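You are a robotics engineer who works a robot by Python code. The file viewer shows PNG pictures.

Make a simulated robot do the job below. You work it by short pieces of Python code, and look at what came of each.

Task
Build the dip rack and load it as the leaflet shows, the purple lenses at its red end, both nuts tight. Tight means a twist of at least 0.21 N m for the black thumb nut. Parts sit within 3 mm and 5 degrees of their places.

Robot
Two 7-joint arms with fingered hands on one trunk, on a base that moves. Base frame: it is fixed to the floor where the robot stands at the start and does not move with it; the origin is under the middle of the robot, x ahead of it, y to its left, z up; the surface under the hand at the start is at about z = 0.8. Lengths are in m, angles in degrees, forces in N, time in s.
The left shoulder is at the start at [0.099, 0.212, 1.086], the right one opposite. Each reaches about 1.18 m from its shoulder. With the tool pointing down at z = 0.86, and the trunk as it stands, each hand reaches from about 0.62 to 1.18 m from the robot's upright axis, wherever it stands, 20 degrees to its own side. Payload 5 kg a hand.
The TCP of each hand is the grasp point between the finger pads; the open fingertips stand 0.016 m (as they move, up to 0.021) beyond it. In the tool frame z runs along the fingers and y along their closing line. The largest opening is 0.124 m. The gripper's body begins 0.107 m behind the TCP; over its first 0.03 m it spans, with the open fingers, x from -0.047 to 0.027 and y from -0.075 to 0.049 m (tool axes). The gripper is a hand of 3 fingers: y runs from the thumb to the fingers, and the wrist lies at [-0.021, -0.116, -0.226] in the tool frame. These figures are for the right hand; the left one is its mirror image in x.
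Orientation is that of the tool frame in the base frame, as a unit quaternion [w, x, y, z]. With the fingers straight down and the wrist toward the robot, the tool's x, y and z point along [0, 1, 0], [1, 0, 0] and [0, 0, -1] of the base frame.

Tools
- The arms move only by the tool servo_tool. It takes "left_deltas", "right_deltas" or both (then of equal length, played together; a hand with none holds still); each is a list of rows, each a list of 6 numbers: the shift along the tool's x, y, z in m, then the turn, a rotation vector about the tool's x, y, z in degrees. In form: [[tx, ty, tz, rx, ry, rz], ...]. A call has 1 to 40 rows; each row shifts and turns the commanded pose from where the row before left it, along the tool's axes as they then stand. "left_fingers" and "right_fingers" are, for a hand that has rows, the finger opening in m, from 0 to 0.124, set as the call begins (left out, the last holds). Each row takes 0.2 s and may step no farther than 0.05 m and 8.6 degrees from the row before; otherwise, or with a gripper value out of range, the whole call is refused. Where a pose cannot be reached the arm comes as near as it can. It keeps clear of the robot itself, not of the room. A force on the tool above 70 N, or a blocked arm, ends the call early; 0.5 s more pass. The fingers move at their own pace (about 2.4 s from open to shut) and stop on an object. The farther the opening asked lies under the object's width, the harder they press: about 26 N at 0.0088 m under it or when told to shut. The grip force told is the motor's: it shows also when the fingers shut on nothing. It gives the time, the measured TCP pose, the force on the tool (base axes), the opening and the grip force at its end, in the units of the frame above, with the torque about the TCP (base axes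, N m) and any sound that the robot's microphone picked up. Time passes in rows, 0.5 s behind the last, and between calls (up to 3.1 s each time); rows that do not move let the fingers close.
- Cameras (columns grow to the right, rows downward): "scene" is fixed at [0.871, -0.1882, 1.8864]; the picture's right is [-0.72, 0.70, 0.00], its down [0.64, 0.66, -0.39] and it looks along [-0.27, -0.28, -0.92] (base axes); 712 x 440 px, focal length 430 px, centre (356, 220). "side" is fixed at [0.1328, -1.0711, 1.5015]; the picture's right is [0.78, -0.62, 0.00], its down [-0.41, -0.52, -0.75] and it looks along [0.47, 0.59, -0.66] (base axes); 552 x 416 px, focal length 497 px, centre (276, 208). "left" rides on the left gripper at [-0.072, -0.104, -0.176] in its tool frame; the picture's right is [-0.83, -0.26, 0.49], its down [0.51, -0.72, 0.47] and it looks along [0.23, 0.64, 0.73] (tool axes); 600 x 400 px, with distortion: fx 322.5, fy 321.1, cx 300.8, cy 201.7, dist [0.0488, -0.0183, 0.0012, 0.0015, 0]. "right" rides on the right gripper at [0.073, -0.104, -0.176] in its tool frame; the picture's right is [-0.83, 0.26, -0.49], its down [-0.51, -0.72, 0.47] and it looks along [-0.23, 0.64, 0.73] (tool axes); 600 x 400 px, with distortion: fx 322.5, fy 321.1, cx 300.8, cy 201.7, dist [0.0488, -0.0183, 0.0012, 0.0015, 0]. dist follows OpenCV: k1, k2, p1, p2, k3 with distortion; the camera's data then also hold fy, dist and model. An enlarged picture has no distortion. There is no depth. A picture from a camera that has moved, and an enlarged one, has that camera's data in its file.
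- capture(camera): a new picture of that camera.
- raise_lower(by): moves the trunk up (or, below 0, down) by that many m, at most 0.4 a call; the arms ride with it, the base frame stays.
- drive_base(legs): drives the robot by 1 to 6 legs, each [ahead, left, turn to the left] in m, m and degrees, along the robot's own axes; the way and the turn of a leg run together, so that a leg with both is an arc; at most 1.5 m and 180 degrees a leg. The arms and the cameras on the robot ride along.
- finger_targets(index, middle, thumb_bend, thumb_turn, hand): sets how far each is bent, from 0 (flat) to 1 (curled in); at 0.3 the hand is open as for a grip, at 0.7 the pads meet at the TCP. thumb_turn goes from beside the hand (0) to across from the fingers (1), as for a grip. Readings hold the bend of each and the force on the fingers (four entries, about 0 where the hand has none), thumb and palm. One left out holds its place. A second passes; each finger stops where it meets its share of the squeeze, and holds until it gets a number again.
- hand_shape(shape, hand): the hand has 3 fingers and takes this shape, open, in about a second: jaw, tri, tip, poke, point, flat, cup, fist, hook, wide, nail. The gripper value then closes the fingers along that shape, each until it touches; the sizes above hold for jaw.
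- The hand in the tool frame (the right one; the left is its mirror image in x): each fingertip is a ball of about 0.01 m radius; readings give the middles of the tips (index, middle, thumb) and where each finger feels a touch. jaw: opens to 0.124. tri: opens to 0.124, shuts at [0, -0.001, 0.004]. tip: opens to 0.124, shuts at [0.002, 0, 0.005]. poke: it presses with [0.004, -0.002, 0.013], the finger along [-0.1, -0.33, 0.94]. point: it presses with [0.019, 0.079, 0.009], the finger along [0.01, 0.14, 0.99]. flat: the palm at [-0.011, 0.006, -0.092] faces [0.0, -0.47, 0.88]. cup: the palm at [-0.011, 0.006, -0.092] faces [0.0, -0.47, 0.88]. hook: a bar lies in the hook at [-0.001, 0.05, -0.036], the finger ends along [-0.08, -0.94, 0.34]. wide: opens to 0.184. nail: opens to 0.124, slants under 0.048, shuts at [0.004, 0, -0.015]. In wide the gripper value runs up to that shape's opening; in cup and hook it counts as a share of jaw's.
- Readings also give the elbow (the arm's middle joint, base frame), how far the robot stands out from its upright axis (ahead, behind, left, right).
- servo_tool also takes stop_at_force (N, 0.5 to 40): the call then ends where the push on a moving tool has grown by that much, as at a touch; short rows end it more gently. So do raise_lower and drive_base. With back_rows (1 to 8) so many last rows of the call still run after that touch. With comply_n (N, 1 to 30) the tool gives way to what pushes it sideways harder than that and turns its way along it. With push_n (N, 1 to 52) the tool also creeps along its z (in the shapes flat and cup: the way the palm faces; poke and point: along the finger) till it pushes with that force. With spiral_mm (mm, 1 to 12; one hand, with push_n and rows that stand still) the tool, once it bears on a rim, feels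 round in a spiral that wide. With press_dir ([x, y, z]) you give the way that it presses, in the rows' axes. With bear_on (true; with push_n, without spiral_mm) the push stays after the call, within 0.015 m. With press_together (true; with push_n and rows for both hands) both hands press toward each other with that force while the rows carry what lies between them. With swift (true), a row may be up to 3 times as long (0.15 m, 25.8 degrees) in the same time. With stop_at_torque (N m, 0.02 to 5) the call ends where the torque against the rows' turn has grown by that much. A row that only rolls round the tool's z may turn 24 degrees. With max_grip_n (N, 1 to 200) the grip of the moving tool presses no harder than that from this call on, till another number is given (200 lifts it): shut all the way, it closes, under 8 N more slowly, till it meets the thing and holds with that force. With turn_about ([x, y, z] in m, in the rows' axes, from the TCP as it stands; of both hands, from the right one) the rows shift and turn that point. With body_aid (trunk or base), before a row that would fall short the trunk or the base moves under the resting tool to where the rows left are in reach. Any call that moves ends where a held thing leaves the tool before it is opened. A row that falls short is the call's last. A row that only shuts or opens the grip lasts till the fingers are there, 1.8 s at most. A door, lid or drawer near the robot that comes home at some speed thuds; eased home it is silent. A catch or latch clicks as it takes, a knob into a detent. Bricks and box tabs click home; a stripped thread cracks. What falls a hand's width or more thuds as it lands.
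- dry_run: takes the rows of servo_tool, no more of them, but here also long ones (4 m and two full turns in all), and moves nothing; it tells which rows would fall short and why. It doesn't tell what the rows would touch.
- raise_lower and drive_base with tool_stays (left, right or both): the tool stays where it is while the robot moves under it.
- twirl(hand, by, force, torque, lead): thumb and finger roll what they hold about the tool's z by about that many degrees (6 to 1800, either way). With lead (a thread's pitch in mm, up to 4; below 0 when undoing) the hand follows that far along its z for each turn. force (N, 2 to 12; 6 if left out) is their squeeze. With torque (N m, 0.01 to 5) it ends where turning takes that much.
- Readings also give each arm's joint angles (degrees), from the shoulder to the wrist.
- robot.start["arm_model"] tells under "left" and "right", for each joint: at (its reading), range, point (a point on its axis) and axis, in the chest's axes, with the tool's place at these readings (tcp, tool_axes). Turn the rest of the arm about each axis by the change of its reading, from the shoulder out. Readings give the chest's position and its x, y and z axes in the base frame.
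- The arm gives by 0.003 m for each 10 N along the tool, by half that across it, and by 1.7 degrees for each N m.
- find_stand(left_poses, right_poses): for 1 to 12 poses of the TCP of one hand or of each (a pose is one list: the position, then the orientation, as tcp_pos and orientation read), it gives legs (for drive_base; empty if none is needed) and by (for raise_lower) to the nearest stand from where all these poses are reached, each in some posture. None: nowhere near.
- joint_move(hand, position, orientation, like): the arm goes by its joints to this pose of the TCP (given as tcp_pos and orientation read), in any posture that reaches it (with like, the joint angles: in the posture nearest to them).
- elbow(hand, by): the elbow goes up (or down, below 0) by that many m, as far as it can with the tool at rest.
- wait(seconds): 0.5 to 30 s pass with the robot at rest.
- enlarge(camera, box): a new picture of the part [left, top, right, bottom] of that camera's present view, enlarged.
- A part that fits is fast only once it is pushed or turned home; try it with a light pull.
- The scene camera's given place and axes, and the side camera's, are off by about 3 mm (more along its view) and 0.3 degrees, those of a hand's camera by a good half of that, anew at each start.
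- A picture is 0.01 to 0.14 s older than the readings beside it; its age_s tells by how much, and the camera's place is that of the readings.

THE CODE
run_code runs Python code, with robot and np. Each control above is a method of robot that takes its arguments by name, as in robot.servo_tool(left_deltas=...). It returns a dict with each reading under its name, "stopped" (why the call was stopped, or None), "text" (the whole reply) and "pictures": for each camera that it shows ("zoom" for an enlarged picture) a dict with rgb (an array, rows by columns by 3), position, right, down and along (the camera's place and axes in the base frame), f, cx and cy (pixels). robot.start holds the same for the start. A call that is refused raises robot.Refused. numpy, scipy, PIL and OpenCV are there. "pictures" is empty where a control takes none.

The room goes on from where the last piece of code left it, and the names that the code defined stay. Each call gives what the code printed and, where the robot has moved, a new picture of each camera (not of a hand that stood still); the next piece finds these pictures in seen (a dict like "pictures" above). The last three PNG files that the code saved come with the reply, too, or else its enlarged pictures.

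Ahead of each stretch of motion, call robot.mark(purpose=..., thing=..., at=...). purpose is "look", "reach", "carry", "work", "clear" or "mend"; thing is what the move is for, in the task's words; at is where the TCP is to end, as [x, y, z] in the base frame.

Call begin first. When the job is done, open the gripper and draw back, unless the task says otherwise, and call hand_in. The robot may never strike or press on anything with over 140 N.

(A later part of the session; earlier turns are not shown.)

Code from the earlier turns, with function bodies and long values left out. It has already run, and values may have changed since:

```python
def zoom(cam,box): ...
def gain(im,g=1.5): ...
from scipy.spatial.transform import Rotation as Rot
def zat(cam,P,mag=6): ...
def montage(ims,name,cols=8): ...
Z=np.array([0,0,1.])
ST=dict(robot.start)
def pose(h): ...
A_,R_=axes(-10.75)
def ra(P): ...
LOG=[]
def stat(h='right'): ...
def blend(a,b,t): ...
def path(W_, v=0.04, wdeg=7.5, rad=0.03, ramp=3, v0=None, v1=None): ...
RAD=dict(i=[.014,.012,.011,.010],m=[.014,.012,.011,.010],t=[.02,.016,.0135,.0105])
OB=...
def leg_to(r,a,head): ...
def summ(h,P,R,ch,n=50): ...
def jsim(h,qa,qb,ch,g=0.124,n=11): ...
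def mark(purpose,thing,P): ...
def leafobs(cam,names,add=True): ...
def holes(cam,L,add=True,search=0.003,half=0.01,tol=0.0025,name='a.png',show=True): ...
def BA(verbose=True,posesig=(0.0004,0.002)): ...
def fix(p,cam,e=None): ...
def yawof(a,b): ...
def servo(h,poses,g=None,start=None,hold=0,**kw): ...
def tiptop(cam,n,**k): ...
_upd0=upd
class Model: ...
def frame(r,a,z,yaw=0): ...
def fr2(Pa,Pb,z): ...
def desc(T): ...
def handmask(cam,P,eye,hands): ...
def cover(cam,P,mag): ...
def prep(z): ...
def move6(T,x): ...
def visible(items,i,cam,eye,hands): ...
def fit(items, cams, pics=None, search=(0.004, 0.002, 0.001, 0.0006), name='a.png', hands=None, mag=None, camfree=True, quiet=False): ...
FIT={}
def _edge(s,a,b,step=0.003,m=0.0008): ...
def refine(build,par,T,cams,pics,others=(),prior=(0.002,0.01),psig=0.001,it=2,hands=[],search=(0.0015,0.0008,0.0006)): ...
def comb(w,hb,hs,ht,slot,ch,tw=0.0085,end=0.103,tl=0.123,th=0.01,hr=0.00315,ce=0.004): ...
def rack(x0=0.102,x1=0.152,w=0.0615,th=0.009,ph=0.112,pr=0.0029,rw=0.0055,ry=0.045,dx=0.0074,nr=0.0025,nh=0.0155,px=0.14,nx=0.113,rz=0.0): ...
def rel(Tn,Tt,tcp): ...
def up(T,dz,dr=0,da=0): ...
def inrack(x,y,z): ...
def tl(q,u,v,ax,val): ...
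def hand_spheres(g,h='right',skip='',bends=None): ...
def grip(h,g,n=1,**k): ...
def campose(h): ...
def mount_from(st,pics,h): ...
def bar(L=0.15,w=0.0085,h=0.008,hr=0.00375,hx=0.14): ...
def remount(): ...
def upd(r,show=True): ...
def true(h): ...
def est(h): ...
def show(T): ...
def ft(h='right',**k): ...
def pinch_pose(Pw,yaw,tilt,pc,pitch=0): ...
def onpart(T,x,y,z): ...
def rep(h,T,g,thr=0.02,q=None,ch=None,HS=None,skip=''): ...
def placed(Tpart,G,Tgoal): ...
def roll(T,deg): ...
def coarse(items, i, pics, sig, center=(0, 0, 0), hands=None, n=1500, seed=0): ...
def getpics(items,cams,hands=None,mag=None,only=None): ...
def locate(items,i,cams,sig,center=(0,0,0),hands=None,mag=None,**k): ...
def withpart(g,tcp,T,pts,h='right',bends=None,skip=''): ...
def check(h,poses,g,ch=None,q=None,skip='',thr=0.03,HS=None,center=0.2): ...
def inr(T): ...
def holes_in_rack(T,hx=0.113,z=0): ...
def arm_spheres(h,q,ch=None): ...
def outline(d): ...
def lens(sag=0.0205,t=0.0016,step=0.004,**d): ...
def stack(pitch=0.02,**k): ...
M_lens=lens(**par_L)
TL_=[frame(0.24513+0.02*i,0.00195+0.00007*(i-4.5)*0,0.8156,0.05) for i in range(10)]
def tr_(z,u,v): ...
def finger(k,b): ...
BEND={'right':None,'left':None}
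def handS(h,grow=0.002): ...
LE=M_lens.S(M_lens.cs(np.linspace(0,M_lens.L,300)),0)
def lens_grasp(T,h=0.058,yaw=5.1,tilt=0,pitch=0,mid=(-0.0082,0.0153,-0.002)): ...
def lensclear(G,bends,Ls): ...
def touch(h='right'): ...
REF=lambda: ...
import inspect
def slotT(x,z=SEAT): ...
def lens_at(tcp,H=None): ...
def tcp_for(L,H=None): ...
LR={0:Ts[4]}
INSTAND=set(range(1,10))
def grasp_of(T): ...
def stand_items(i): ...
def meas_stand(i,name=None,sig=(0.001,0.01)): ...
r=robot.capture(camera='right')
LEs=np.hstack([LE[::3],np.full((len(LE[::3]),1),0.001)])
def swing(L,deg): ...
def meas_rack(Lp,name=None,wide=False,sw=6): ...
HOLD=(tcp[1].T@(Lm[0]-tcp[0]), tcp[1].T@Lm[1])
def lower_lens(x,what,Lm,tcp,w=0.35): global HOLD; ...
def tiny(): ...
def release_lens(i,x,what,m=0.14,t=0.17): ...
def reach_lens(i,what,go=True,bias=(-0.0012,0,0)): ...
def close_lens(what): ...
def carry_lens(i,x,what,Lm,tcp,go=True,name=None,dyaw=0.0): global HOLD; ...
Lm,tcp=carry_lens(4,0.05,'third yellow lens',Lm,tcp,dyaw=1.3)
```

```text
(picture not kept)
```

```python
INSTAND.add(4); BEND['right']=dict(i=0,m=0.26,t=0.33)
print(r['text'] if isinstance(r,dict) else '')
ims=[zat('side',TL_[4][0]+Z*0.05,4)['rgb'],zat('scene',TL_[4][0]+Z*0.05,6)['rgb'],zoom('right',[180,150,460,400])['rgb']]
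montage([gain(i,1.3) for i in ims],'a.png',2)
Lm,tcp,Gd=meas_stand(4,None,(0.003,0.04))
```

```text
taken
lens raz [324.43   2.46 814.91] mm  yaw 0.61 pitch 0.45 roll -0.10
true raz [297.9  -9.2 909.2] ang [7.52 0.87 0.28] 
want raz [297.7  -9.  874.3] ang [7.02 0.85 0.45] 
read raz [298.6  -8.3 909.7] ang [7.59 0.89 0.06]
hold [-28.3   9.6  94.1] [-179.2   -0.3 -173.1]
at 102 s; pictures: a.png
```

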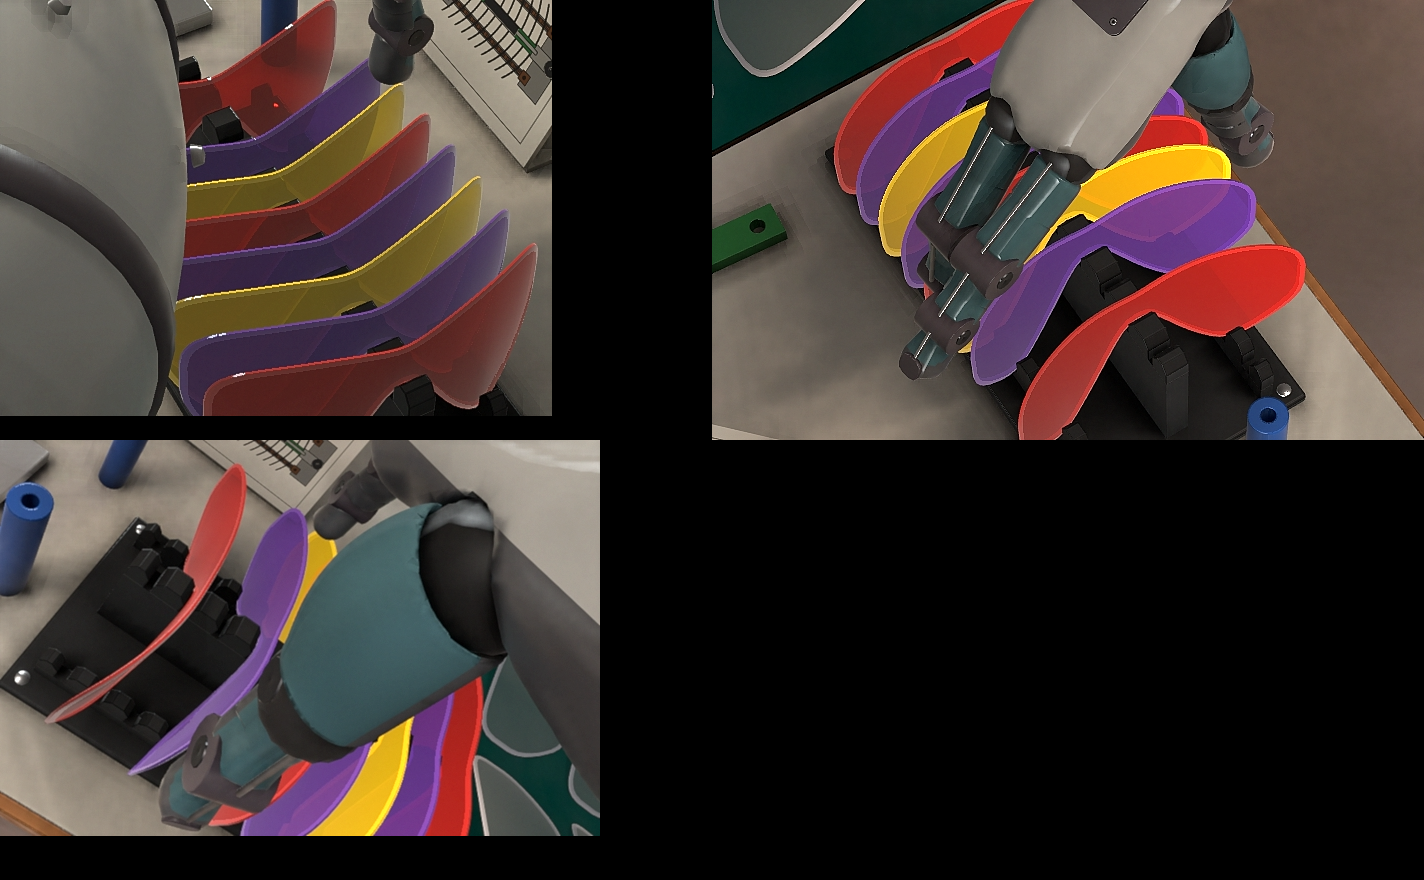

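```python
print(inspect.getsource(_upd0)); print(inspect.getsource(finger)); print(RAD)
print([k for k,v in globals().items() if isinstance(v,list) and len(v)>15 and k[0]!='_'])
for b in (0.17,0.25,0.3): print('t',b,finger('t',b).round(4).tolist())
for b in (0.14,0.19): print('m',b,finger('m',b).round(4).tolist())
E=LE[LE[:,1]>0.06]; E=E[np.argsort(E[:,2])]; print((E[::2]*1000).round(1).tolist())
```

```text
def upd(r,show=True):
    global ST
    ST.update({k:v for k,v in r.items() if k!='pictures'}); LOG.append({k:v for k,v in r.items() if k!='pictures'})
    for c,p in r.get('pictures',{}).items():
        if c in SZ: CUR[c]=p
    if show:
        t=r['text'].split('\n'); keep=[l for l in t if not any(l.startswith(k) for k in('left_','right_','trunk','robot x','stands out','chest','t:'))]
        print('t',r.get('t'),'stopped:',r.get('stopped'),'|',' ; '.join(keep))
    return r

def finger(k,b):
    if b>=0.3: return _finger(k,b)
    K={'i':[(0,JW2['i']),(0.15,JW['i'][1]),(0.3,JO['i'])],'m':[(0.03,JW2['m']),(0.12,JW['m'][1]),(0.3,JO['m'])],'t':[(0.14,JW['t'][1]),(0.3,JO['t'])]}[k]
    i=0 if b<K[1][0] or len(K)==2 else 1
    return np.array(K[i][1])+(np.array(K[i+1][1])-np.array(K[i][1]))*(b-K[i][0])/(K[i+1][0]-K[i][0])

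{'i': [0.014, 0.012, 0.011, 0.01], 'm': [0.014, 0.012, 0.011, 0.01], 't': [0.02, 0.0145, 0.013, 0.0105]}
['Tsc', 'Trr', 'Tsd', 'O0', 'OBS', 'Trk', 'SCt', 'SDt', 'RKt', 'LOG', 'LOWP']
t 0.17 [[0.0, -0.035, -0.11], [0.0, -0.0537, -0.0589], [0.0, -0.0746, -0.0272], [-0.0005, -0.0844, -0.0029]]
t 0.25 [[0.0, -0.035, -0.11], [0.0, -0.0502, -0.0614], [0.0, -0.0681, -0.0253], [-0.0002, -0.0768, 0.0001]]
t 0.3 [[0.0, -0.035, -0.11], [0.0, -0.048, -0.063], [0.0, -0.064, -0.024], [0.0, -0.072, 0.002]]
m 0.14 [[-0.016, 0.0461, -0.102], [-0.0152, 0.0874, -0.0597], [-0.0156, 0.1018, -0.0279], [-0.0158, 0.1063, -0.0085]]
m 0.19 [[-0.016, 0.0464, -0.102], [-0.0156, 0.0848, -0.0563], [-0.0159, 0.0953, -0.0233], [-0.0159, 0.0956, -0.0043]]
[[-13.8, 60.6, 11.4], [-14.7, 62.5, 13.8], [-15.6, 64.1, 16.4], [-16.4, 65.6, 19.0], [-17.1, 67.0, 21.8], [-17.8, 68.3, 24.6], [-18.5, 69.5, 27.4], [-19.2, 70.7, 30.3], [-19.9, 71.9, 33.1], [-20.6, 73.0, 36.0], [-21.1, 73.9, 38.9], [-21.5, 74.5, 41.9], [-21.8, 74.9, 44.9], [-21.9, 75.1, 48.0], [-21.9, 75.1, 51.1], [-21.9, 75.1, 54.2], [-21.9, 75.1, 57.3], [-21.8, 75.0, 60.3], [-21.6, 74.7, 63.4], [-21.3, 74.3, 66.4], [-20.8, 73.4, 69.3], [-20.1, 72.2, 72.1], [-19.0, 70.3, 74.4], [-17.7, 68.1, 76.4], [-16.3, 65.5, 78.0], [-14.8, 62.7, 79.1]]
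at 102 s; pictures: none, as the robot has not moved
```

```python
for L in LOG:
    if 'right_fingertips' in L and L.get('t',0)>62:
        print(L['t'],L['right_shape'],L['right_bend'],np.round(L['right_finger forces'],1).tolist(),(np.array(L['right_fingertips'])[1:]*1000).round(1).tolist(),'gap',L['right_finger_gap'],'F',np.round(L['right_contact_force'],1).tolist(),np.round(L['right_moment'],2).tolist())
print(LOG[-1]['text'])
```

```text
62.2 jaw [0.7, 0.7, 0.69, 1.0] [9.2, 6.0, 0.0, 0.1, 16.0, 0.0] [[-15.5, 10.1, 4.4], [-1.2, -13.4, 3.1]] gap 0.0024 F [-1.3, -0.1, 1.0] [-0.03, 0.03, -0.03]
63.4 jaw [0.67, 0.66, 0.66, 1.0] [0.0, 0.1, 0.1, 0.1, 0.0, 0.0] [[-15.9, 16.3, 4.9], [-1.1, -18.6, 4.1]] gap 0.0116 F [1.1, 0.8, 0.1] [0.03, 0.02, -0.01]
65.0 jaw [0.66, 0.66, 0.67, 1.0] [0.1, 0.0, 0.1, 0.0, 0.1, 0.0] [[-15.9, 16.3, 4.9], [0.3, -16.9, 3.7]] gap 0.012 F [0.9, -0.7, 0.9] [-0.02, -0.03, -0.02]
67.4 jaw [0.31, 0.3, 0.3, 0.97] [0.0, 0.0, 0.0, 0.0, 0.1, 0.1] [[-16.3, 72.0, 5.2], [0.0, -72.9, 2.0]] gap 0.1223 F [0.3, 0.8, -0.1] [0.02, -0.01, 0.02]
68.7 fingers [0.15, 0.12, 0.21, 0.97] [0.0, 0.0, 0.0, 0.0, 0.0, 0.1] [[-15.8, 110.6, -10.2], [-0.6, -87.3, -4.0]] gap 0.171 F [1.1, 0.1, -1.2] [0.0, -0.01, 0.03]
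70.0 fingers [0.0, 0.05, 0.27, 1.0] [0.1, 0.0, 0.1, 0.0, 0.1, 0.1] [[-15.2, 123.3, -17.3], [-0.3, -76.4, -0.3]] gap 0.1839 F [0.6, -0.1, 0.3] [-0.01, -0.02, 0.01]
73.2 fingers [0.0, 0.02, 0.29, 0.99] [0.0, 0.0, 0.0, 0.0, 0.0, 0.0] [[-15.0, 127.3, -20.1], [1.0, -78.2, -0.4]] gap 0.1845 F [-0.5, 0.2, 0.7] [0.03, 0.02, -0.03]
74.5 fingers [0.0, 0.1, 0.28, 0.97] [0.1, 0.0, 0.0, 0.1, 0.1, 0.0] [[-14.7, 114.1, -8.9], [1.0, -78.2, -0.4]] gap 0.1844 F [0.1, -0.7, 0.8] [0.02, 0.04, -0.02]
75.8 fingers [0.0, 0.17, 0.32, 1.0] [0.0, 1.7, 0.0, 0.0, 1.2, 0.0] [[-15.1, 99.4, -1.9], [4.0, -72.2, 1.9]] gap 0.1785 F [0.3, -0.1, 1.0] [-0.02, -0.03, 0.0]
76.7 fingers [0.0, 0.18, 0.31, 0.96] [0.0, 2.5, 0.0, 0.0, 0.0, 0.0] [[-15.7, 98.2, -1.8], [7.9, -74.0, 2.3]] gap 0.1801 F [2.3, -0.2, 0.3] [-0.01, -0.04, 0.04]
77.2 fingers [0.0, 0.18, 0.31, 0.96] [0.1, 2.6, 0.0, 0.0, 0.0, 0.0] [[-15.7, 98.2, -1.8], [7.9, -74.0, 2.3]] gap 0.1801 F [1.9, 0.4, 0.8] [0.0, -0.06, 0.04]
78.5 fingers [0.0, 0.14, 0.29, 0.98] [0.0, 0.0, 0.1, 0.0, 0.0, 0.0] [[-14.7, 105.0, -3.7], [-0.1, -75.7, 0.4]] gap 0.1824 F [-0.1, -0.5, 0.0] [-0.03, 0.01, -0.01]
79.0 fingers [0.0, 0.14, 0.29, 0.98] [0.1, 0.0, 0.0, 0.0, 0.0, 0.0] [[-14.7, 105.0, -3.7], [-0.1, -75.7, 0.4]] gap 0.1825 F [0.4, -0.4, 0.2] [-0.03, 0.0, 0.0]
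80.1 fingers [0.0, 0.19, 0.21, 0.98] [0.0, 7.7, 0.1, 0.1, 5.4, 0.0] [[-18.4, 94.3, 0.6], [2.4, -74.6, 1.8]] gap 0.1802 F [2.5, -1.1, 1.9] [0.02, 0.0, 0.11]
81.3 fingers [0.0, 0.2, 0.23, 0.97] [0.1, 6.5, 0.0, 0.0, 6.2, 0.1] [[-17.6, 92.9, 2.6], [4.3, -73.9, 1.6]] gap 0.1806 F [0.2, 0.1, 0.4] [0.04, -0.02, 0.01]
84.0 fingers [0.0, 0.2, 0.23, 0.97] [0.0, 6.4, 0.0, 0.0, 6.0, 0.0] [[-17.6, 92.9, 2.6], [4.3, -73.9, 1.6]] gap 0.1805 F [0.3, 0.7, 0.0] [0.01, -0.03, -0.01]
85.3 fingers [0.0, 0.2, 0.23, 0.97] [0.1, 6.4, 0.0, 0.0, 6.3, 0.0] [[-17.6, 92.9, 2.6], [4.7, -74.1, 2.2]] gap 0.1805 F [0.2, -0.1, 0.5] [-0.01, 0.03, -0.01]
86.5 fingers [0.0, 0.13, 0.27, 0.98] [0.1, 0.1, 0.0, 0.0, 0.0, 0.0] [[-15.6, 106.8, -4.8], [1.7, -86.2, -3.1]] gap 0.1917 F [-0.5, 0.3, -0.5] [-0.02, 0.02, -0.01]
88.9 fingers [0.0, 0.13, 0.24, 0.99] [0.0, 0.0, 0.1, 0.0, 0.0, 0.1] [[-15.2, 108.2, -4.9], [1.6, -85.7, -3.3]] gap 0.1922 F [0.4, -0.7, -0.8] [0.01, 0.0, 0.0]
90.0 fingers [0.0, 0.2, 0.28, 0.95] [0.0, 3.4, 0.0, 0.1, 2.8, 0.1] [[-16.5, 92.9, 2.3], [6.9, -74.6, 2.3]] gap 0.1816 F [-0.5, -1.2, 1.3] [-0.01, -0.02, 0.0]
93.1 fingers [0.0, 0.2, 0.25, 0.96] [0.1, 3.0, 0.1, 0.0, 2.6, 0.1] [[-14.7, 92.7, 2.0], [7.1, -75.2, 1.3]] gap 0.1815 F [-0.4, 0.5, -1.3] [0.01, -0.03, 0.03]
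94.3 fingers [0.0, 0.2, 0.25, 0.96] [0.0, 3.0, 0.0, 0.0, 2.7, 0.0] [[-14.7, 92.7, 2.0], [7.1, -75.2, 1.3]] gap 0.1815 F [-0.4, 0.4, -0.9] [-0.01, -0.02, 0.01]
95.8 fingers [0.0, 0.2, 0.25, 0.96] [0.0, 2.9, 0.0, 0.0, 3.4, 0.1] [[-14.7, 92.7, 2.0], [7.1, -75.2, 1.3]] gap 0.1815 F [-0.2, 0.2, 2.7] [-0.02, -0.08, 0.04]
97.1 fingers [0.0, 0.14, 0.27, 0.98] [0.1, 0.1, 0.0, 0.1, 0.0, 0.0] [[-14.4, 106.7, -3.7], [1.0, -85.2, -1.6]] gap 0.1905 F [0.2, -0.1, -0.2] [0.01, 0.01, -0.03]
100.1 fingers [0.0, 0.14, 0.28, 0.98] [0.0, 0.0, 0.1, 0.0, 0.1, 0.0] [[-14.4, 106.7, -3.7], [-0.8, -84.5, -3.1]] gap 0.1908 F [-0.4, 0.1, -0.6] [-0.02, -0.01, 0.02]
101.2 fingers [0.0, 0.2, 0.21, 0.98] [0.1, 8.6, 0.1, 0.0, 8.5, 0.0] [[-15.0, 93.0, 1.0], [5.4, -75.1, 1.4]] gap 0.1817 F [0.1, -0.5, 3.3] [0.02, 0.08, 0.17]
102.4 fingers [0.0, 0.26, 0.33, 0.93] [0.0, 0.0, 0.0, 0.0, 0.0, 0.0] [[-14.8, 78.7, 6.1], [10.1, -64.2, 5.5]] gap 0.1708 F [0.5, 0.0, 0.4] [0.01, 0.04, 0.02]
t: 102.4
left_tcp_pos: [0.7041, -0.0302, 1.0794]
left_orientation: [-0.001, 0.707, 0.707, 0.0]
left_contact_force: [0.6, -0.6, -0.1]
left_moment: [0.0, 0.01, 0.0]
left_finger_gap: 0.1239
left_finger_force: 0.0
left_shape: jaw
left_bend: [0.3, 0.3, 0.3, 0.97]
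left_finger forces: [0.1, 0.1, 0.1, 0.1, 0.1, 0.1]
left_fingertips: [[-0.0093, 0.0708, 0.0041], [0.0162, 0.0716, 0.0054], [0.0, -0.0719, 0.0019]]
left_joint angles: [111.4, 59.8, -42.5, 102.9, 62.1, -98.8, 39.7]
left_elbow: [0.3331, 0.2487, 1.0482]
right_tcp_pos: [0.4856, -0.626, 0.9097]
right_orientation: [-0.006, 0.726, 0.687, -0.005]
right_contact_force: [0.5, 0.0, 0.4]
right_moment: [0.01, 0.04, 0.02]
right_finger_gap: 0.1708
right_finger_force: 0.2
right_shape: fingers
right_bend: [0.0, 0.26, 0.33, 0.93]
right_finger forces: [0.0, 0.0, 0.0, 0.0, 0.0, 0.0]
right_fingertips: [[0.0164, 0.1195, -0.0298], [-0.0148, 0.0787, 0.0061], [0.0101, -0.0642, 0.0055]]
right_joint angles: [140.0, 64.9, -99.3, 128.2, 65.6, -69.5, 61.2]
right_elbow: [0.0682, -0.9648, 1.1414]
right joints allow a turn about the tool's z of: [130.0, -220.0]
trunk travel left (down, up): [-0.277, 0.286]
robot x, y, heading: [-0.1351, -0.2845, -10.8]
stands out: [0.869, 0.296, 0.707, 0.711]
chest position: [-0.052, -0.3014, 1.1011]
chest axes: [[0.7938, -0.1508, -0.5892], [0.187, 0.9824, 0.0005], [0.5787, -0.1106, 0.808]]
stopped in row 4 (right hand): the held thing left the tool; the commanded pose is now the measured one
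at 102 s; pictures: none, as the robot has not moved
```

```python
TL_[4]=blend(TL_[4],Lm,0.6)
def grasp_of(T): return lens_grasp(T,h=0.0575,yaw=6.4,tilt=0.2,mid=(-0.0062,0.0108,-0.002))
G=grasp_of(TL_[4]); print(show(G)); print(lensclear(G,dict(i=0,m=0.14,t=0.16),{j:TL_[j] for j in (3,4,5)}))
mark('mend','third yellow lens',G[0])
ft(middle=0.14,thumb_bend=0.16,thumb_turn=1.0); stat(); BEND['right']=dict(i=0,m=0.14,t=0.16)
ps=path([tcp,G],v=0.015,ramp=1); servo('right',ps,start=tcp); stat()
Lm,tcp,Gd=meas_stand(4); tiny()
```

```text
raz [298.8  -9.3 870.9] ang [6.79 0.23 0.27]
{(4, 'm'): (np.float64(10.2), 68), (4, 't'): (np.float64(5.0), 71), (5, 't'): (np.float64(10.9), 69)}
t 103.3 stopped: None | 
right raz [ 0.2971 -0.0105  0.9094] ang [ 7.59  0.81 -0.02] F [-0.7  1.2  0.6] M [-0.01, -0.02, -0.02] gap 0.1921 grip 0.2 
   q [140.0, 64.9, -99.3, 128.2, 65.6, -69.4, 61.2] bend [0.0, 0.15, 0.23, 0.99] ff [0.0, 0.1, 0.0, 0.0, 0.0, 0.0] 
   tips [[0.0164, 0.1195, -0.0298], [-0.0157, 0.1036, -0.004], [0.001, -0.0855, -0.003]] fingers
t 104.5 stopped: None | right joints allow a turn about the tool's z of: [110.0, -220.0]
right raz [ 0.2989 -0.0116  0.871 ] ang [6.94 0.25 0.07] F [ 1.2  0.7 -0.5] M [0.0, -0.01, -0.01] gap 0.1921 grip 0.1 
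   q [136.3, 65.1, -101.1, 129.0, 59.6, -67.1, 64.2] bend [0.0, 0.14, 0.23, 1.0] ff [0.0, 0.0, 0.0, 0.1, 0.1, 0.0] 
   tips [[0.0164, 0.1195, -0.0298], [-0.0157, 0.1061, -0.0044], [0.001, -0.0855, -0.003]] fingers
lens raz [325.07   1.86 816.05] mm  yaw 0.67 pitch -0.58 roll -0.23
true raz [298.5 -10.5 872. ] ang [ 7.01  0.36 -0.04] 
want raz [298.4  -9.7 871.4] ang [ 7.06  0.49 -0.55] 
read raz [298.9 -11.6 871. ] ang [6.94 0.25 0.07]
hold [-27.8   9.4  56. ] [-179.9    0.5 -173.6]
at 105 s; pictures: scene, right, side, t.png
```

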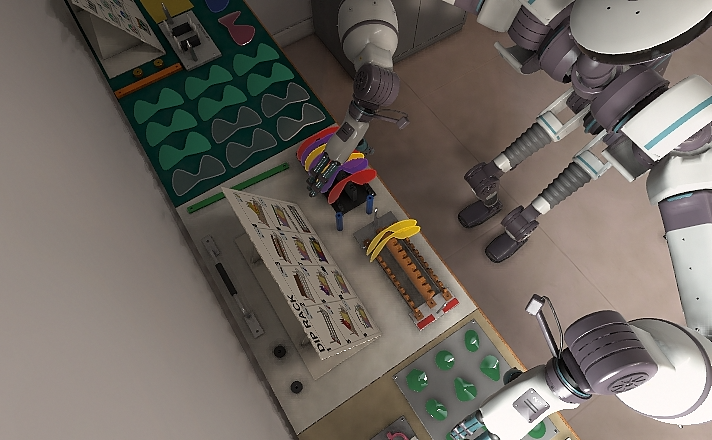

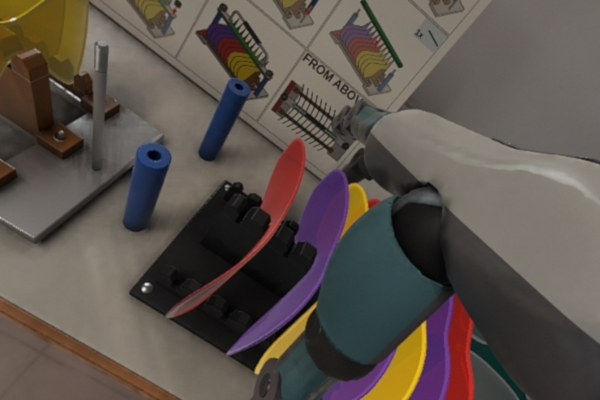

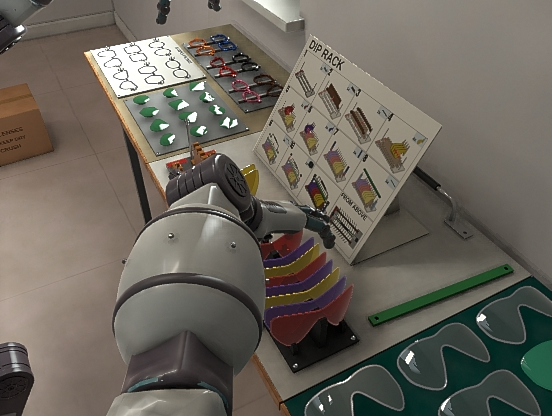

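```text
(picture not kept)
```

```python
mark('mend','third yellow lens',pose('right')[0])
ft(middle=0.23,thumb_bend=0.285,thumb_turn=1.0); stat(); touch(); BEND['right']=dict(i=0,m=0.17,t=0.28)
Lm,tcp,Gd=meas_stand(4,None,(0.002,0.02)); tiny()
```

```text
t 105.7 stopped: None | 
right raz [ 0.2998 -0.0099  0.8721] ang [7.19 0.33 0.15] F [1.1 0.9 2. ] M [0.08, 0.12, 0.13] gap 0.1827 grip 8.4 
   q [136.3, 65.2, -101.1, 128.8, 59.9, -67.0, 63.9] bend [0.0, 0.19, 0.21, 0.98] ff [0.1, 9.1, 0.1, 0.1, 8.1, 0.0] 
   tips [[0.0164, 0.1195, -0.0298], [-0.0163, 0.0945, 0.0011], [0.0055, -0.0759, 0.0006]] fingers
   touch [None, [-0.0151, 0.0869, -0.0009], [0.0012, -0.0584, -0.0178]] mean [0.56, -0.35, 0.89]
lens raz [325.79   2.77 815.86] mm  yaw 0.55 pitch -1.18 roll 0.47
true raz [298.4 -10.9 872.9] ang [7.1  0.42 0.01] 
want raz [298.5  -9.4 870.7] ang [ 6.95 -0.13 -1.23] 
read raz [299.8  -9.9 872.1] ang [7.19 0.33 0.15]
hold [-28.9  10.6  56.9] [-179.1    1.1 -173.4]
at 106 s; pictures: scene, right, side, t.png
```

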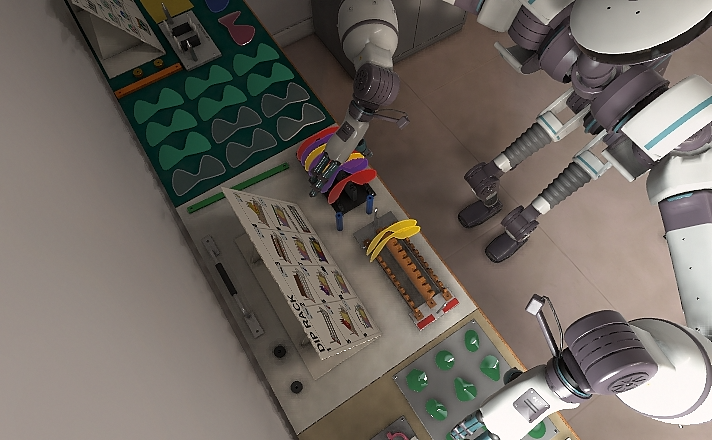

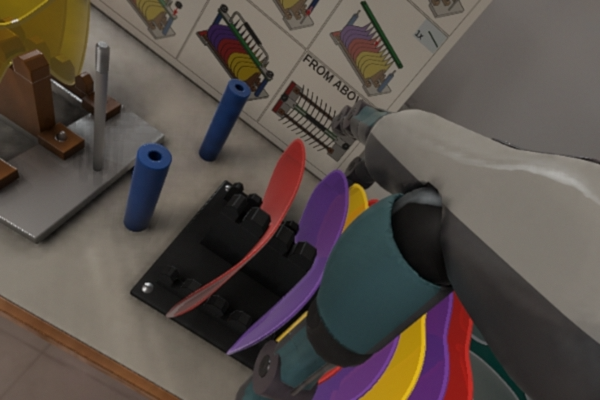

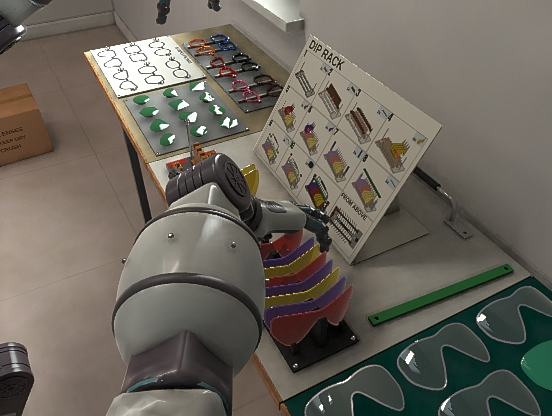

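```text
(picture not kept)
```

```python
def extract(i,what,Lm,tcp,dyaw,dr=0,da=0,dz=0.019):
    global HOLD
    HOLD=(tcp[1].T@(Lm[0]-tcp[0]), tcp[1].T@Lm[1]); c=onpart(Lm,-0.005,0,0.02)
    def at(z,f):
        Rr=Rot.from_rotvec(Z*np.radians(dyaw*f)).as_matrix(); return c+Rr@(tcp[0]-c)+Z*z+(R_*dr+A_*da)*f,Rr@tcp[1]
    ps=[at(0.001,1),at(0.005,1),at(0.0095,1),at(0.014,1),at(dz,1)]
    mark('carry',what,ps[-1][0]); r=servo('right',ps,start=tcp,stop_at_force=4); stat(); touch()
    it=[(M_lens,TL_[j],None) for j in sorted(INSTAND) if j!=i]
    items=[(M_lens,lens_at(est('right')),(0.002,0.04))]+it+REF()+[(M_lens,T,None) for T in LR.values()]
    Ts=locate(items,0,['right','scene','side'],[0.001,0.001,0.003,1,3,1.2],center=(-0.0213,0,0.06),name=None,quiet=True)
    tcp=true('right'); print('lens',desc(Ts[0]),'\nheld',desc(lens_at(tcp))); H=(tcp[1].T@(Ts[0][0]-tcp[0]), tcp[1].T@Ts[0][1]); print('hold',(H[0]*1000).round(1),Rot.from_matrix(H[1]).as_euler('xyz',degrees=True).round(1))
    return Ts[0],tcp
Lm,tcp=extract(4,'third yellow lens',Lm,tcp,1.2); tiny()
```

```text
t 107.5 stopped: stopped in row 5 (right hand): the held thing left the tool; the commanded pose is now the measured one | right joints allow a turn about the tool's z of: [110.0, -220.0] ; stopped in row 5 (right hand): the held thing left the tool; the commanded pose is now the measured one
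right raz [ 0.2968 -0.0115  0.8904] ang [8.07 0.25 0.08] F [-2.2  0.9  1. ] M [-0.02, 0.0, -0.15] gap 0.1732 grip 1.1 
   q [138.5, 65.3, -100.8, 128.8, 62.5, -67.4, 62.2] bend [0.0, 0.23, 0.33, 0.96] ff [0.0, 0.0, 0.0, 0.0, 2.4, 0.0] 
   tips [[0.0164, 0.1195, -0.0298], [-0.0165, 0.0867, 0.0023], [0.007, -0.066, 0.0046]] fingers
   touch [None, None, [-0.0028, -0.0709, 0.0064]] mean None
coarse raz [316.64  -3.55 831.5 ] mm  yaw 1.81 pitch 1.17 roll -0.84
lens raz [317.53  -4.04 831.49] mm  yaw 1.94 pitch 0.10 roll -1.83 
held raz [324.64   3.17 834.19] mm  yaw 1.48 pitch -1.10 roll 0.50
hold [-20.8   4.5  59.7] [ 178.6   -0.1 -173.9]
at 108 s; pictures: scene, right, side, t.png
```

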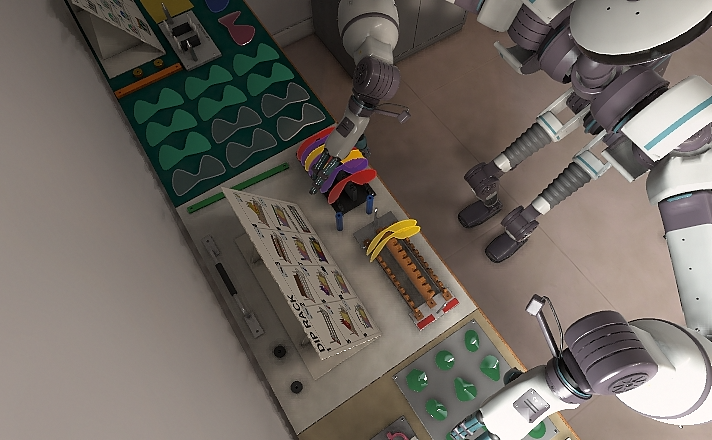

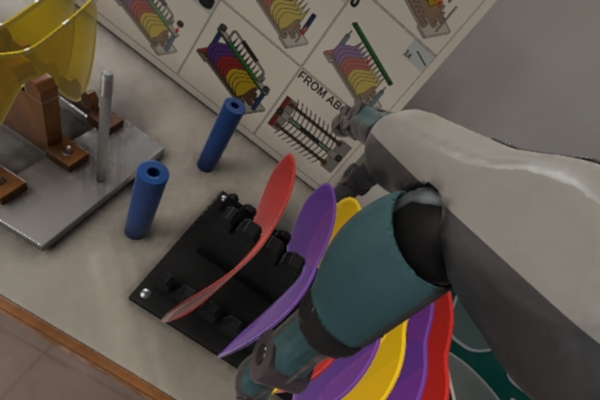

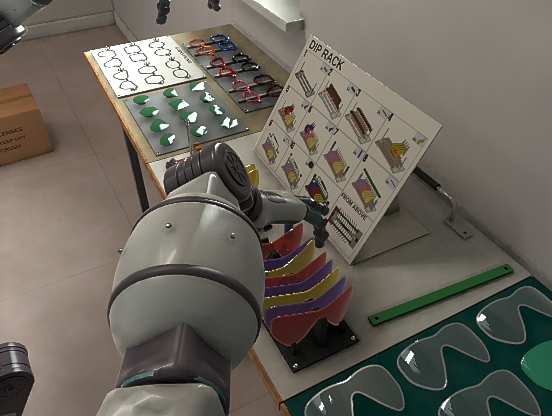

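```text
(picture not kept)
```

```python
BEND['right']=dict(i=0,m=0.23,t=0.33)
ims=[zat('side',TL_[4][0]+Z*0.05,4)['rgb'],zat('scene',TL_[4][0]+Z*0.05,6)['rgb'],zoom('right',[180,150,460,400])['rgb']]
montage([gain(i,1.3) for i in ims],'a.png',2)
Lm,tcp,Gd=meas_stand(4,None,(0.003,0.04))
```

```text
lens raz [327.79   0.81 816.87] mm  yaw -1.99 pitch -2.24 roll 0.56
true raz [297.6 -10.9 891.3] ang [8.04 0.37 0.07] 
want raz [299.  -10.2 871.2] ang [ 4.42 -0.11 -2.29] 
read raz [296.8 -11.5 890.4] ang [8.07 0.25 0.08]
hold [-31.7   7.9  74.3] [-179.1    2.3 -170. ]
at 108 s; pictures: a.png
```

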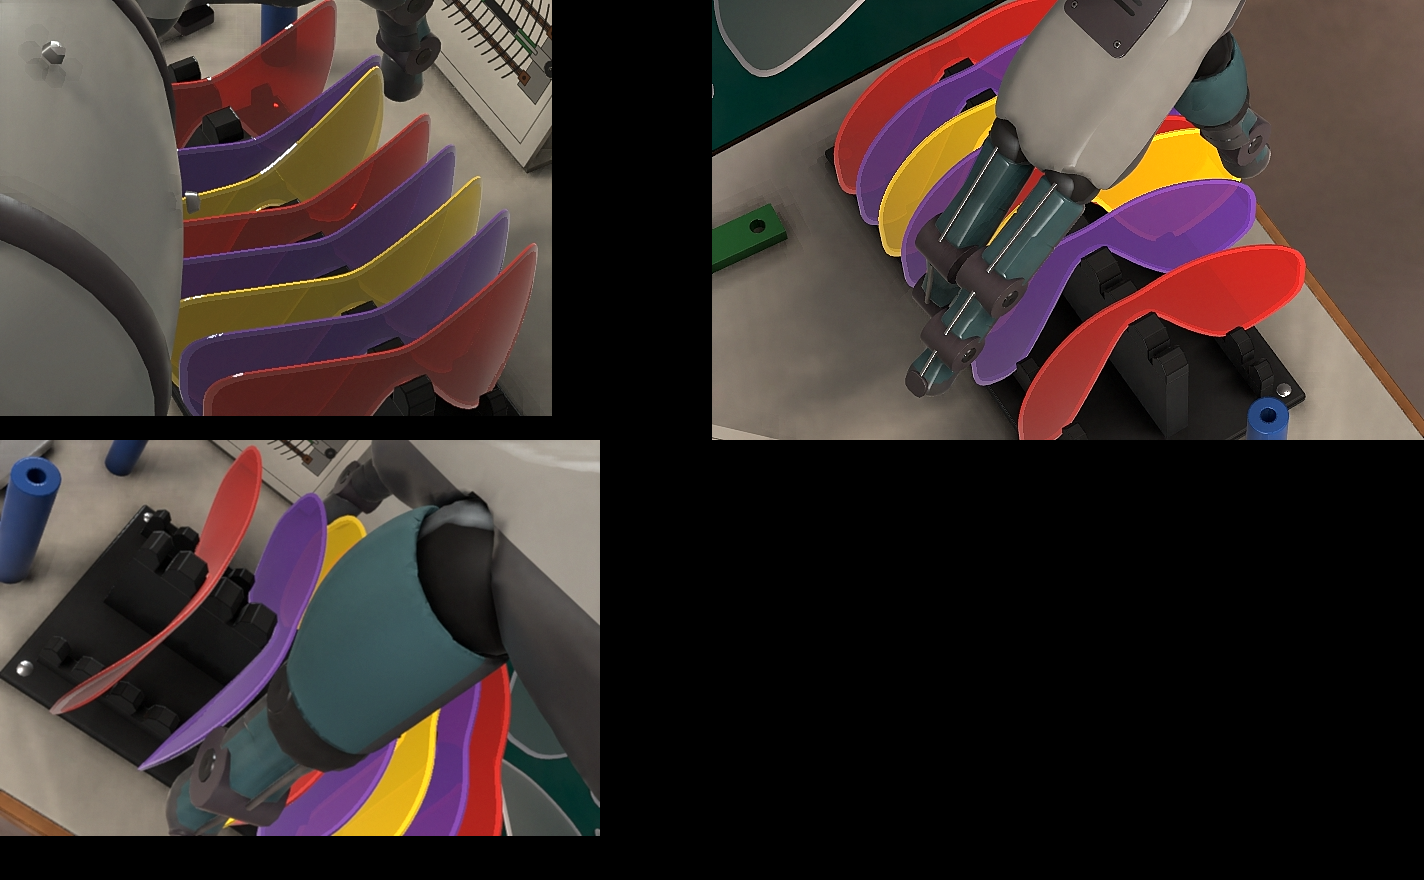

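```python
it=[(M_lens,TL_[j],None) for j in sorted(INSTAND) if j!=4]
L0=(TL_[4][0]+Z*0.005,Rot.from_rotvec(Z*np.radians(3)).as_matrix()@Rot.from_rotvec(R_*np.radians(4)).as_matrix()@TL_[4][1])
items=[(M_lens,L0,(0.003,0.06))]+it
Ts=locate(items,0,['right','scene','side'],[0.002,0.003,0.003,3,3,3],center=(-0.005,0,0.04),name='a.png',quiet=True)
Lm=Ts[0]; print(desc(Lm)); print({c:(sum(len(m[2]) for m in FIT['meas'] if m[0]==c and m[1]==0)) for c in ('right','scene','side')})
for nm,p in (('near low',(-0.0075,-0.0445,0.0007)),('far low',(-0.0075,0.0445,0.0007)),('bridge',(0,0,0.046))): print(nm,((ra(onpart(Lm,*p))-ra(onpart(TL_[4],*p)))*1000).round(1))
```

```text
coarse raz [326.11   0.59 821.69] mm  yaw 4.37 pitch 0.79 roll 6.53
raz [325.27   0.57 822.06] mm  yaw 3.42 pitch 1.77 roll 7.56
{'right': 14, 'scene': 9, 'side': 69}
near low [ 2.8 -1.7  1.2]
far low [-1.6 -2.6 13. ]
bridge [ 2.1 -7.7  6.5]
at 108 s; pictures: a.png
```

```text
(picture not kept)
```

```python
mark('mend','third yellow lens',pose('right')[0])
ft(middle=0.14,thumb_bend=0.16,thumb_turn=0.92); stat(); touch(); BEND['right']=dict(i=0,m=0.14,t=0.16)
items=[(M_lens,TL_[4],(0.003,0.06))]+it
Ts=locate(items,0,['right','scene','side'],[0.002,0.002,0.003,2,2,2],center=(-0.005,0,0.04),name=None,quiet=True)
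Lm=Ts[0]; print(desc(Lm))
ims=[zat('side',TL_[4][0]+Z*0.05,4)['rgb'],zat('scene',TL_[4][0]+Z*0.05,6)['rgb']]
montage([gain(i,1.3) for i in ims],'a.png',2)
```

```text
t 108.5 stopped: None | 
right raz [ 0.2976 -0.0117  0.8898] ang [8.16 0.24 0.08] F [ 0.3 -0.5 -0.3] M [0.03, 0.0, -0.01] gap 0.1927 grip 0.1 
   q [138.5, 65.4, -100.8, 128.7, 62.6, -67.3, 61.9] bend [0.0, 0.14, 0.22, 0.92] ff [0.0, 0.0, 0.1, 0.1, 0.0, 0.0] 
   tips [[0.0164, 0.1195, -0.0298], [-0.0154, 0.1054, -0.0053], [0.0167, -0.088, -0.0049]] fingers
   touch None mean [0.47, 0.59, 0.1]
coarse raz [324.63   3.23 815.81] mm  yaw 0.53 pitch 0.68 roll -0.37
raz [324.57   2.75 815.4 ] mm  yaw 0.04 pitch 0.31 roll -0.32
at 109 s; pictures: scene, right, side, a.png
```

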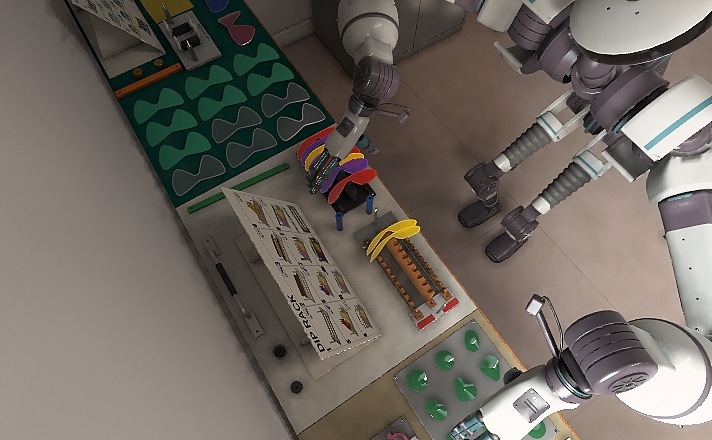

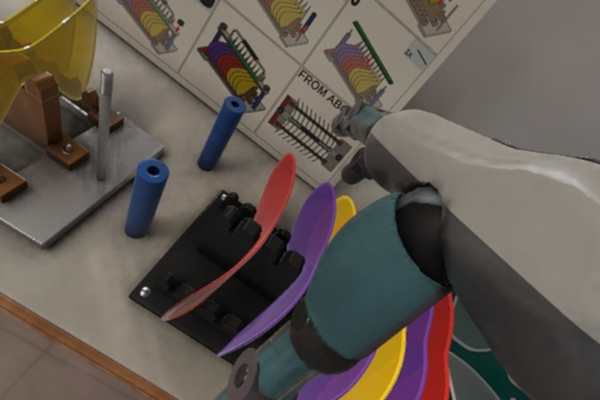

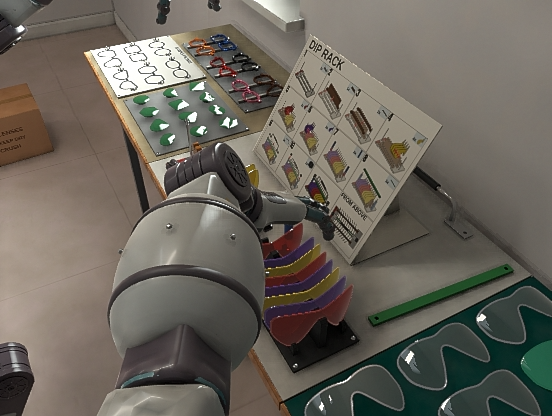

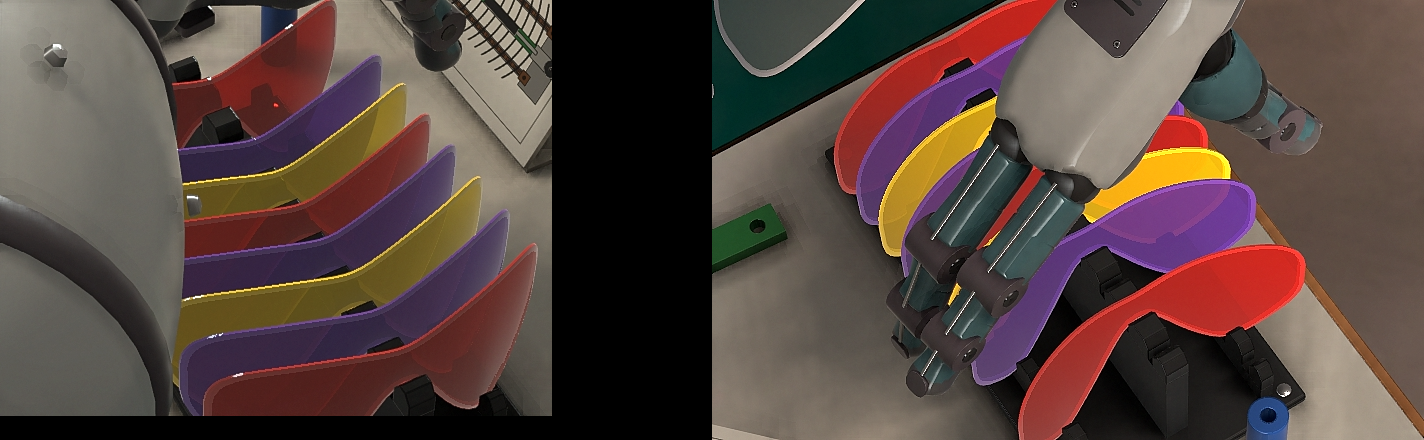

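```python
TL_[4]=blend(TL_[4],Lm,0.8)
def grasp_of(T): return lens_grasp(T,h=0.0615,yaw=7.7,tilt=0.0,mid=(-0.0052,0.0103,-0.002))
tcp=true('right'); G=grasp_of(TL_[4]); print(show(G)); print(lensclear(G,dict(i=0,m=0.14,t=0.18),{j:TL_[j] for j in (3,4,5)}))
for s in (-1,1): print(((onpart(TL_[4],-0.0213,s*0.075,0.06)-G[0])@G[1]*1000).round(1))
mark('mend','third yellow lens',G[0])
ft(thumb_bend=0.18,thumb_turn=1.0); stat(); BEND['right']=dict(i=0,m=0.14,t=0.18)
ps=path([tcp,G],v=0.012,ramp=1); servo('right',ps,start=tcp,max_grip_n=12); stat()
Lm,tcp,Gd=meas_stand(4); tiny()
```

```text
raz [299.9  -8.  875. ] ang [7.81 0.23 0.34]
{(4, 'm'): (np.float64(12.0), 68), (4, 't'): (np.float64(4.9), 72), (5, 't'): (np.float64(8.5), 68)}
[  4.8 -64.   -0.5]
[-15.2  84.6  -0.5]
t 109.4 stopped: None | 
right raz [ 0.2976 -0.0117  0.8898] ang [8.16 0.24 0.08] F [-0.4 -0.1  0.5] M [-0.02, -0.01, 0.01] gap 0.1901 grip 0.1 
   q [138.5, 65.4, -100.8, 128.7, 62.6, -67.3, 61.9] bend [0.0, 0.14, 0.23, 1.0] ff [0.1, 0.0, 0.0, 0.0, 0.0, 0.0] 
   tips [[0.0164, 0.1195, -0.0298], [-0.0154, 0.1054, -0.0053], [0.0005, -0.0834, -0.0021]] fingers
t 110.3 stopped: None | right joints allow a turn about the tool's z of: [110.0, -220.0]
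right raz [ 0.3    -0.0077  0.8749] ang [7.67 0.01 0.49] F [ 0.5 -0.   0.1] M [0.0, 0.03, -0.03] gap 0.1907 grip 0.1 
   q [136.8, 65.4, -101.1, 128.4, 60.6, -66.2, 62.9] bend [0.0, 0.14, 0.29, 0.97] ff [0.0, 0.1, 0.1, 0.1, 0.0, 0.0] 
   tips [[0.0164, 0.1195, -0.0298], [-0.0154, 0.1054, -0.0053], [0.0011, -0.0843, -0.0019]] fingers
lens raz [324.77   2.69 815.44] mm  yaw 0.03 pitch 0.15 roll -0.33
true raz [300.   -7.5 875.5] ang [7.66 0.09 0.53] 
want raz [299.9  -7.9 875.1] ang [7.73 0.3  0.2 ] 
read raz [300.   -7.7 874.9] ang [7.67 0.01 0.49]
hold [-26.4   6.9  59.8] [ 179.8    0.4 -172.4]
at 110 s; pictures: scene, right, side, t.png
```

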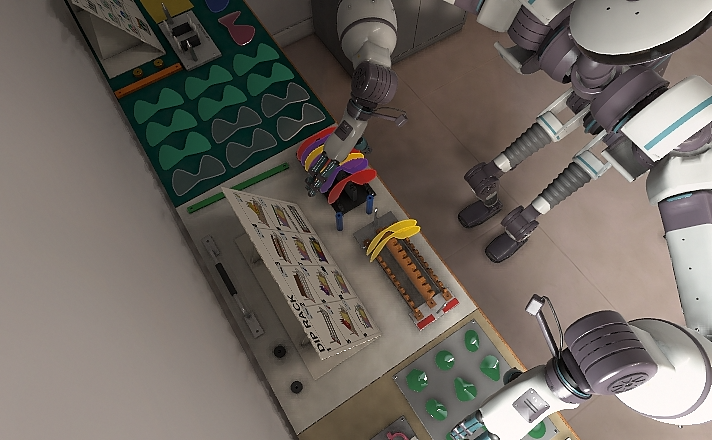

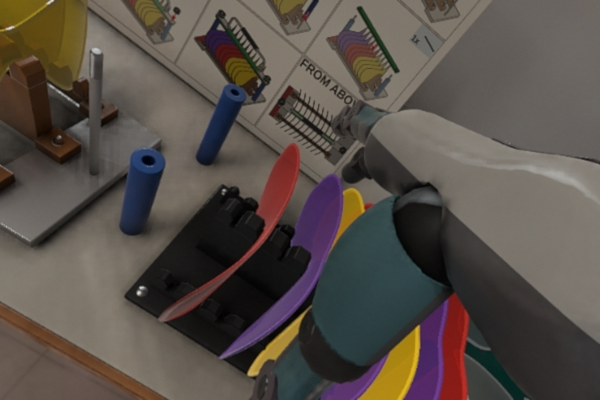

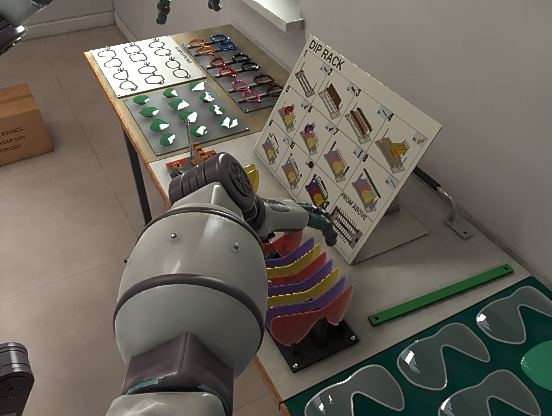

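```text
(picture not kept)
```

```python
ft(middle=0.24,thumb_bend=0.30,thumb_turn=1.0); stat(); touch(); BEND['right']=dict(i=0,m=0.17,t=0.28)
Lm,tcp,Gd=meas_stand(4,None,(0.002,0.02)); tiny()
for s in (-1,1): print(((onpart(Lm,-0.0213,s*0.075,0.06)-tcp[0])@tcp[1]*1000).round(1))
```

```text
t 111.6 stopped: None | 
right raz [ 0.2993 -0.0084  0.8763] ang [7.83 0.09 0.4 ] F [ 1.7 -0.8  2.2] M [0.02, 0.09, 0.11] gap 0.1799 grip 7.3 
   q [136.9, 65.5, -101.1, 128.4, 60.8, -66.2, 62.6] bend [0.0, 0.19, 0.32, 0.97] ff [0.1, 6.2, 0.1, 0.0, 7.6, 0.0] 
   tips [[0.0164, 0.1195, -0.0298], [-0.0154, 0.0937, 0.0008], [0.0007, -0.0733, 0.002]] fingers
   touch [None, [-0.0148, 0.0869, 0.0003], [0.0038, -0.0611, -0.0078]] mean [-0.26, 0.04, 0.83]
lens raz [325.08   4.42 816.34] mm  yaw 0.20 pitch -0.50 roll -0.18
true raz [299.9  -8.1 876.6] ang [7.68 0.3  0.37] 
want raz [299.5  -6.4 875.6] ang [ 7.9   0.25 -0.47] 
read raz [299.3  -8.4 876.3] ang [7.83 0.09 0.4 ]
hold [-27.    9.4  60.1] [-179.8    0.8 -172.5]
[  4.7 -62.3   0.6]
[-14.8  86.5   0.2]
at 112 s; pictures: scene, right, side, t.png
```

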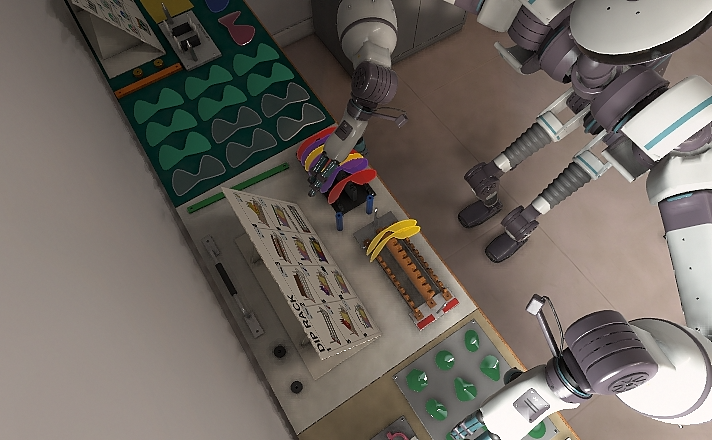

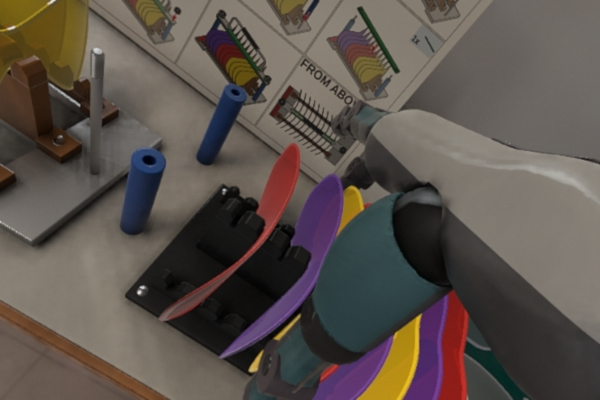

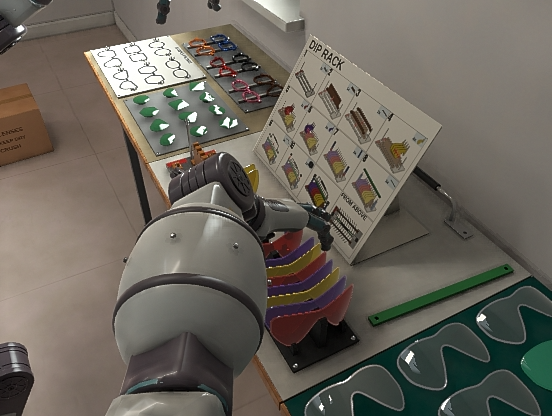

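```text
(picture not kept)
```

```python
Lm,tcp=extract(4,'third yellow lens',Lm,tcp,0.6,dr=0.0007,da=-0.001); tiny()
```

```text
t 113.1 stopped: None | right joints allow a turn about the tool's z of: [110.0, -220.0]
right raz [ 0.3006 -0.0086  0.8939] ang [8.48 0.17 0.32] F [ 0.  -0.1 -0.1] M [-0.06, -0.03, -0.04] gap 0.179 grip 5.5 
   q [137.9, 65.7, -99.7, 128.3, 63.3, -67.1, 60.7] bend [0.0, 0.19, 0.32, 1.0] ff [0.1, 5.9, 0.0, 0.0, 5.2, 0.0] 
   tips [[0.0164, 0.1195, -0.0298], [-0.0177, 0.0941, 0.0009], [0.0048, -0.0716, 0.002]] fingers
   touch [None, [-0.0153, 0.0869, 0.0002], [0.0057, -0.0594, -0.0103]] mean None
coarse raz [320.59   2.26 831.54] mm  yaw -1.38 pitch 2.28 roll -0.91
lens raz [319.69   4.   831.85] mm  yaw -1.21 pitch 3.13 roll 0.03 
held raz [325.57   4.36 833.68] mm  yaw 1.00 pitch -0.39 roll -0.19
hold [-21.2   9.9  61.9] [-179.6   -2.7 -170.3]
at 113 s; pictures: scene, right, side, t.png
```

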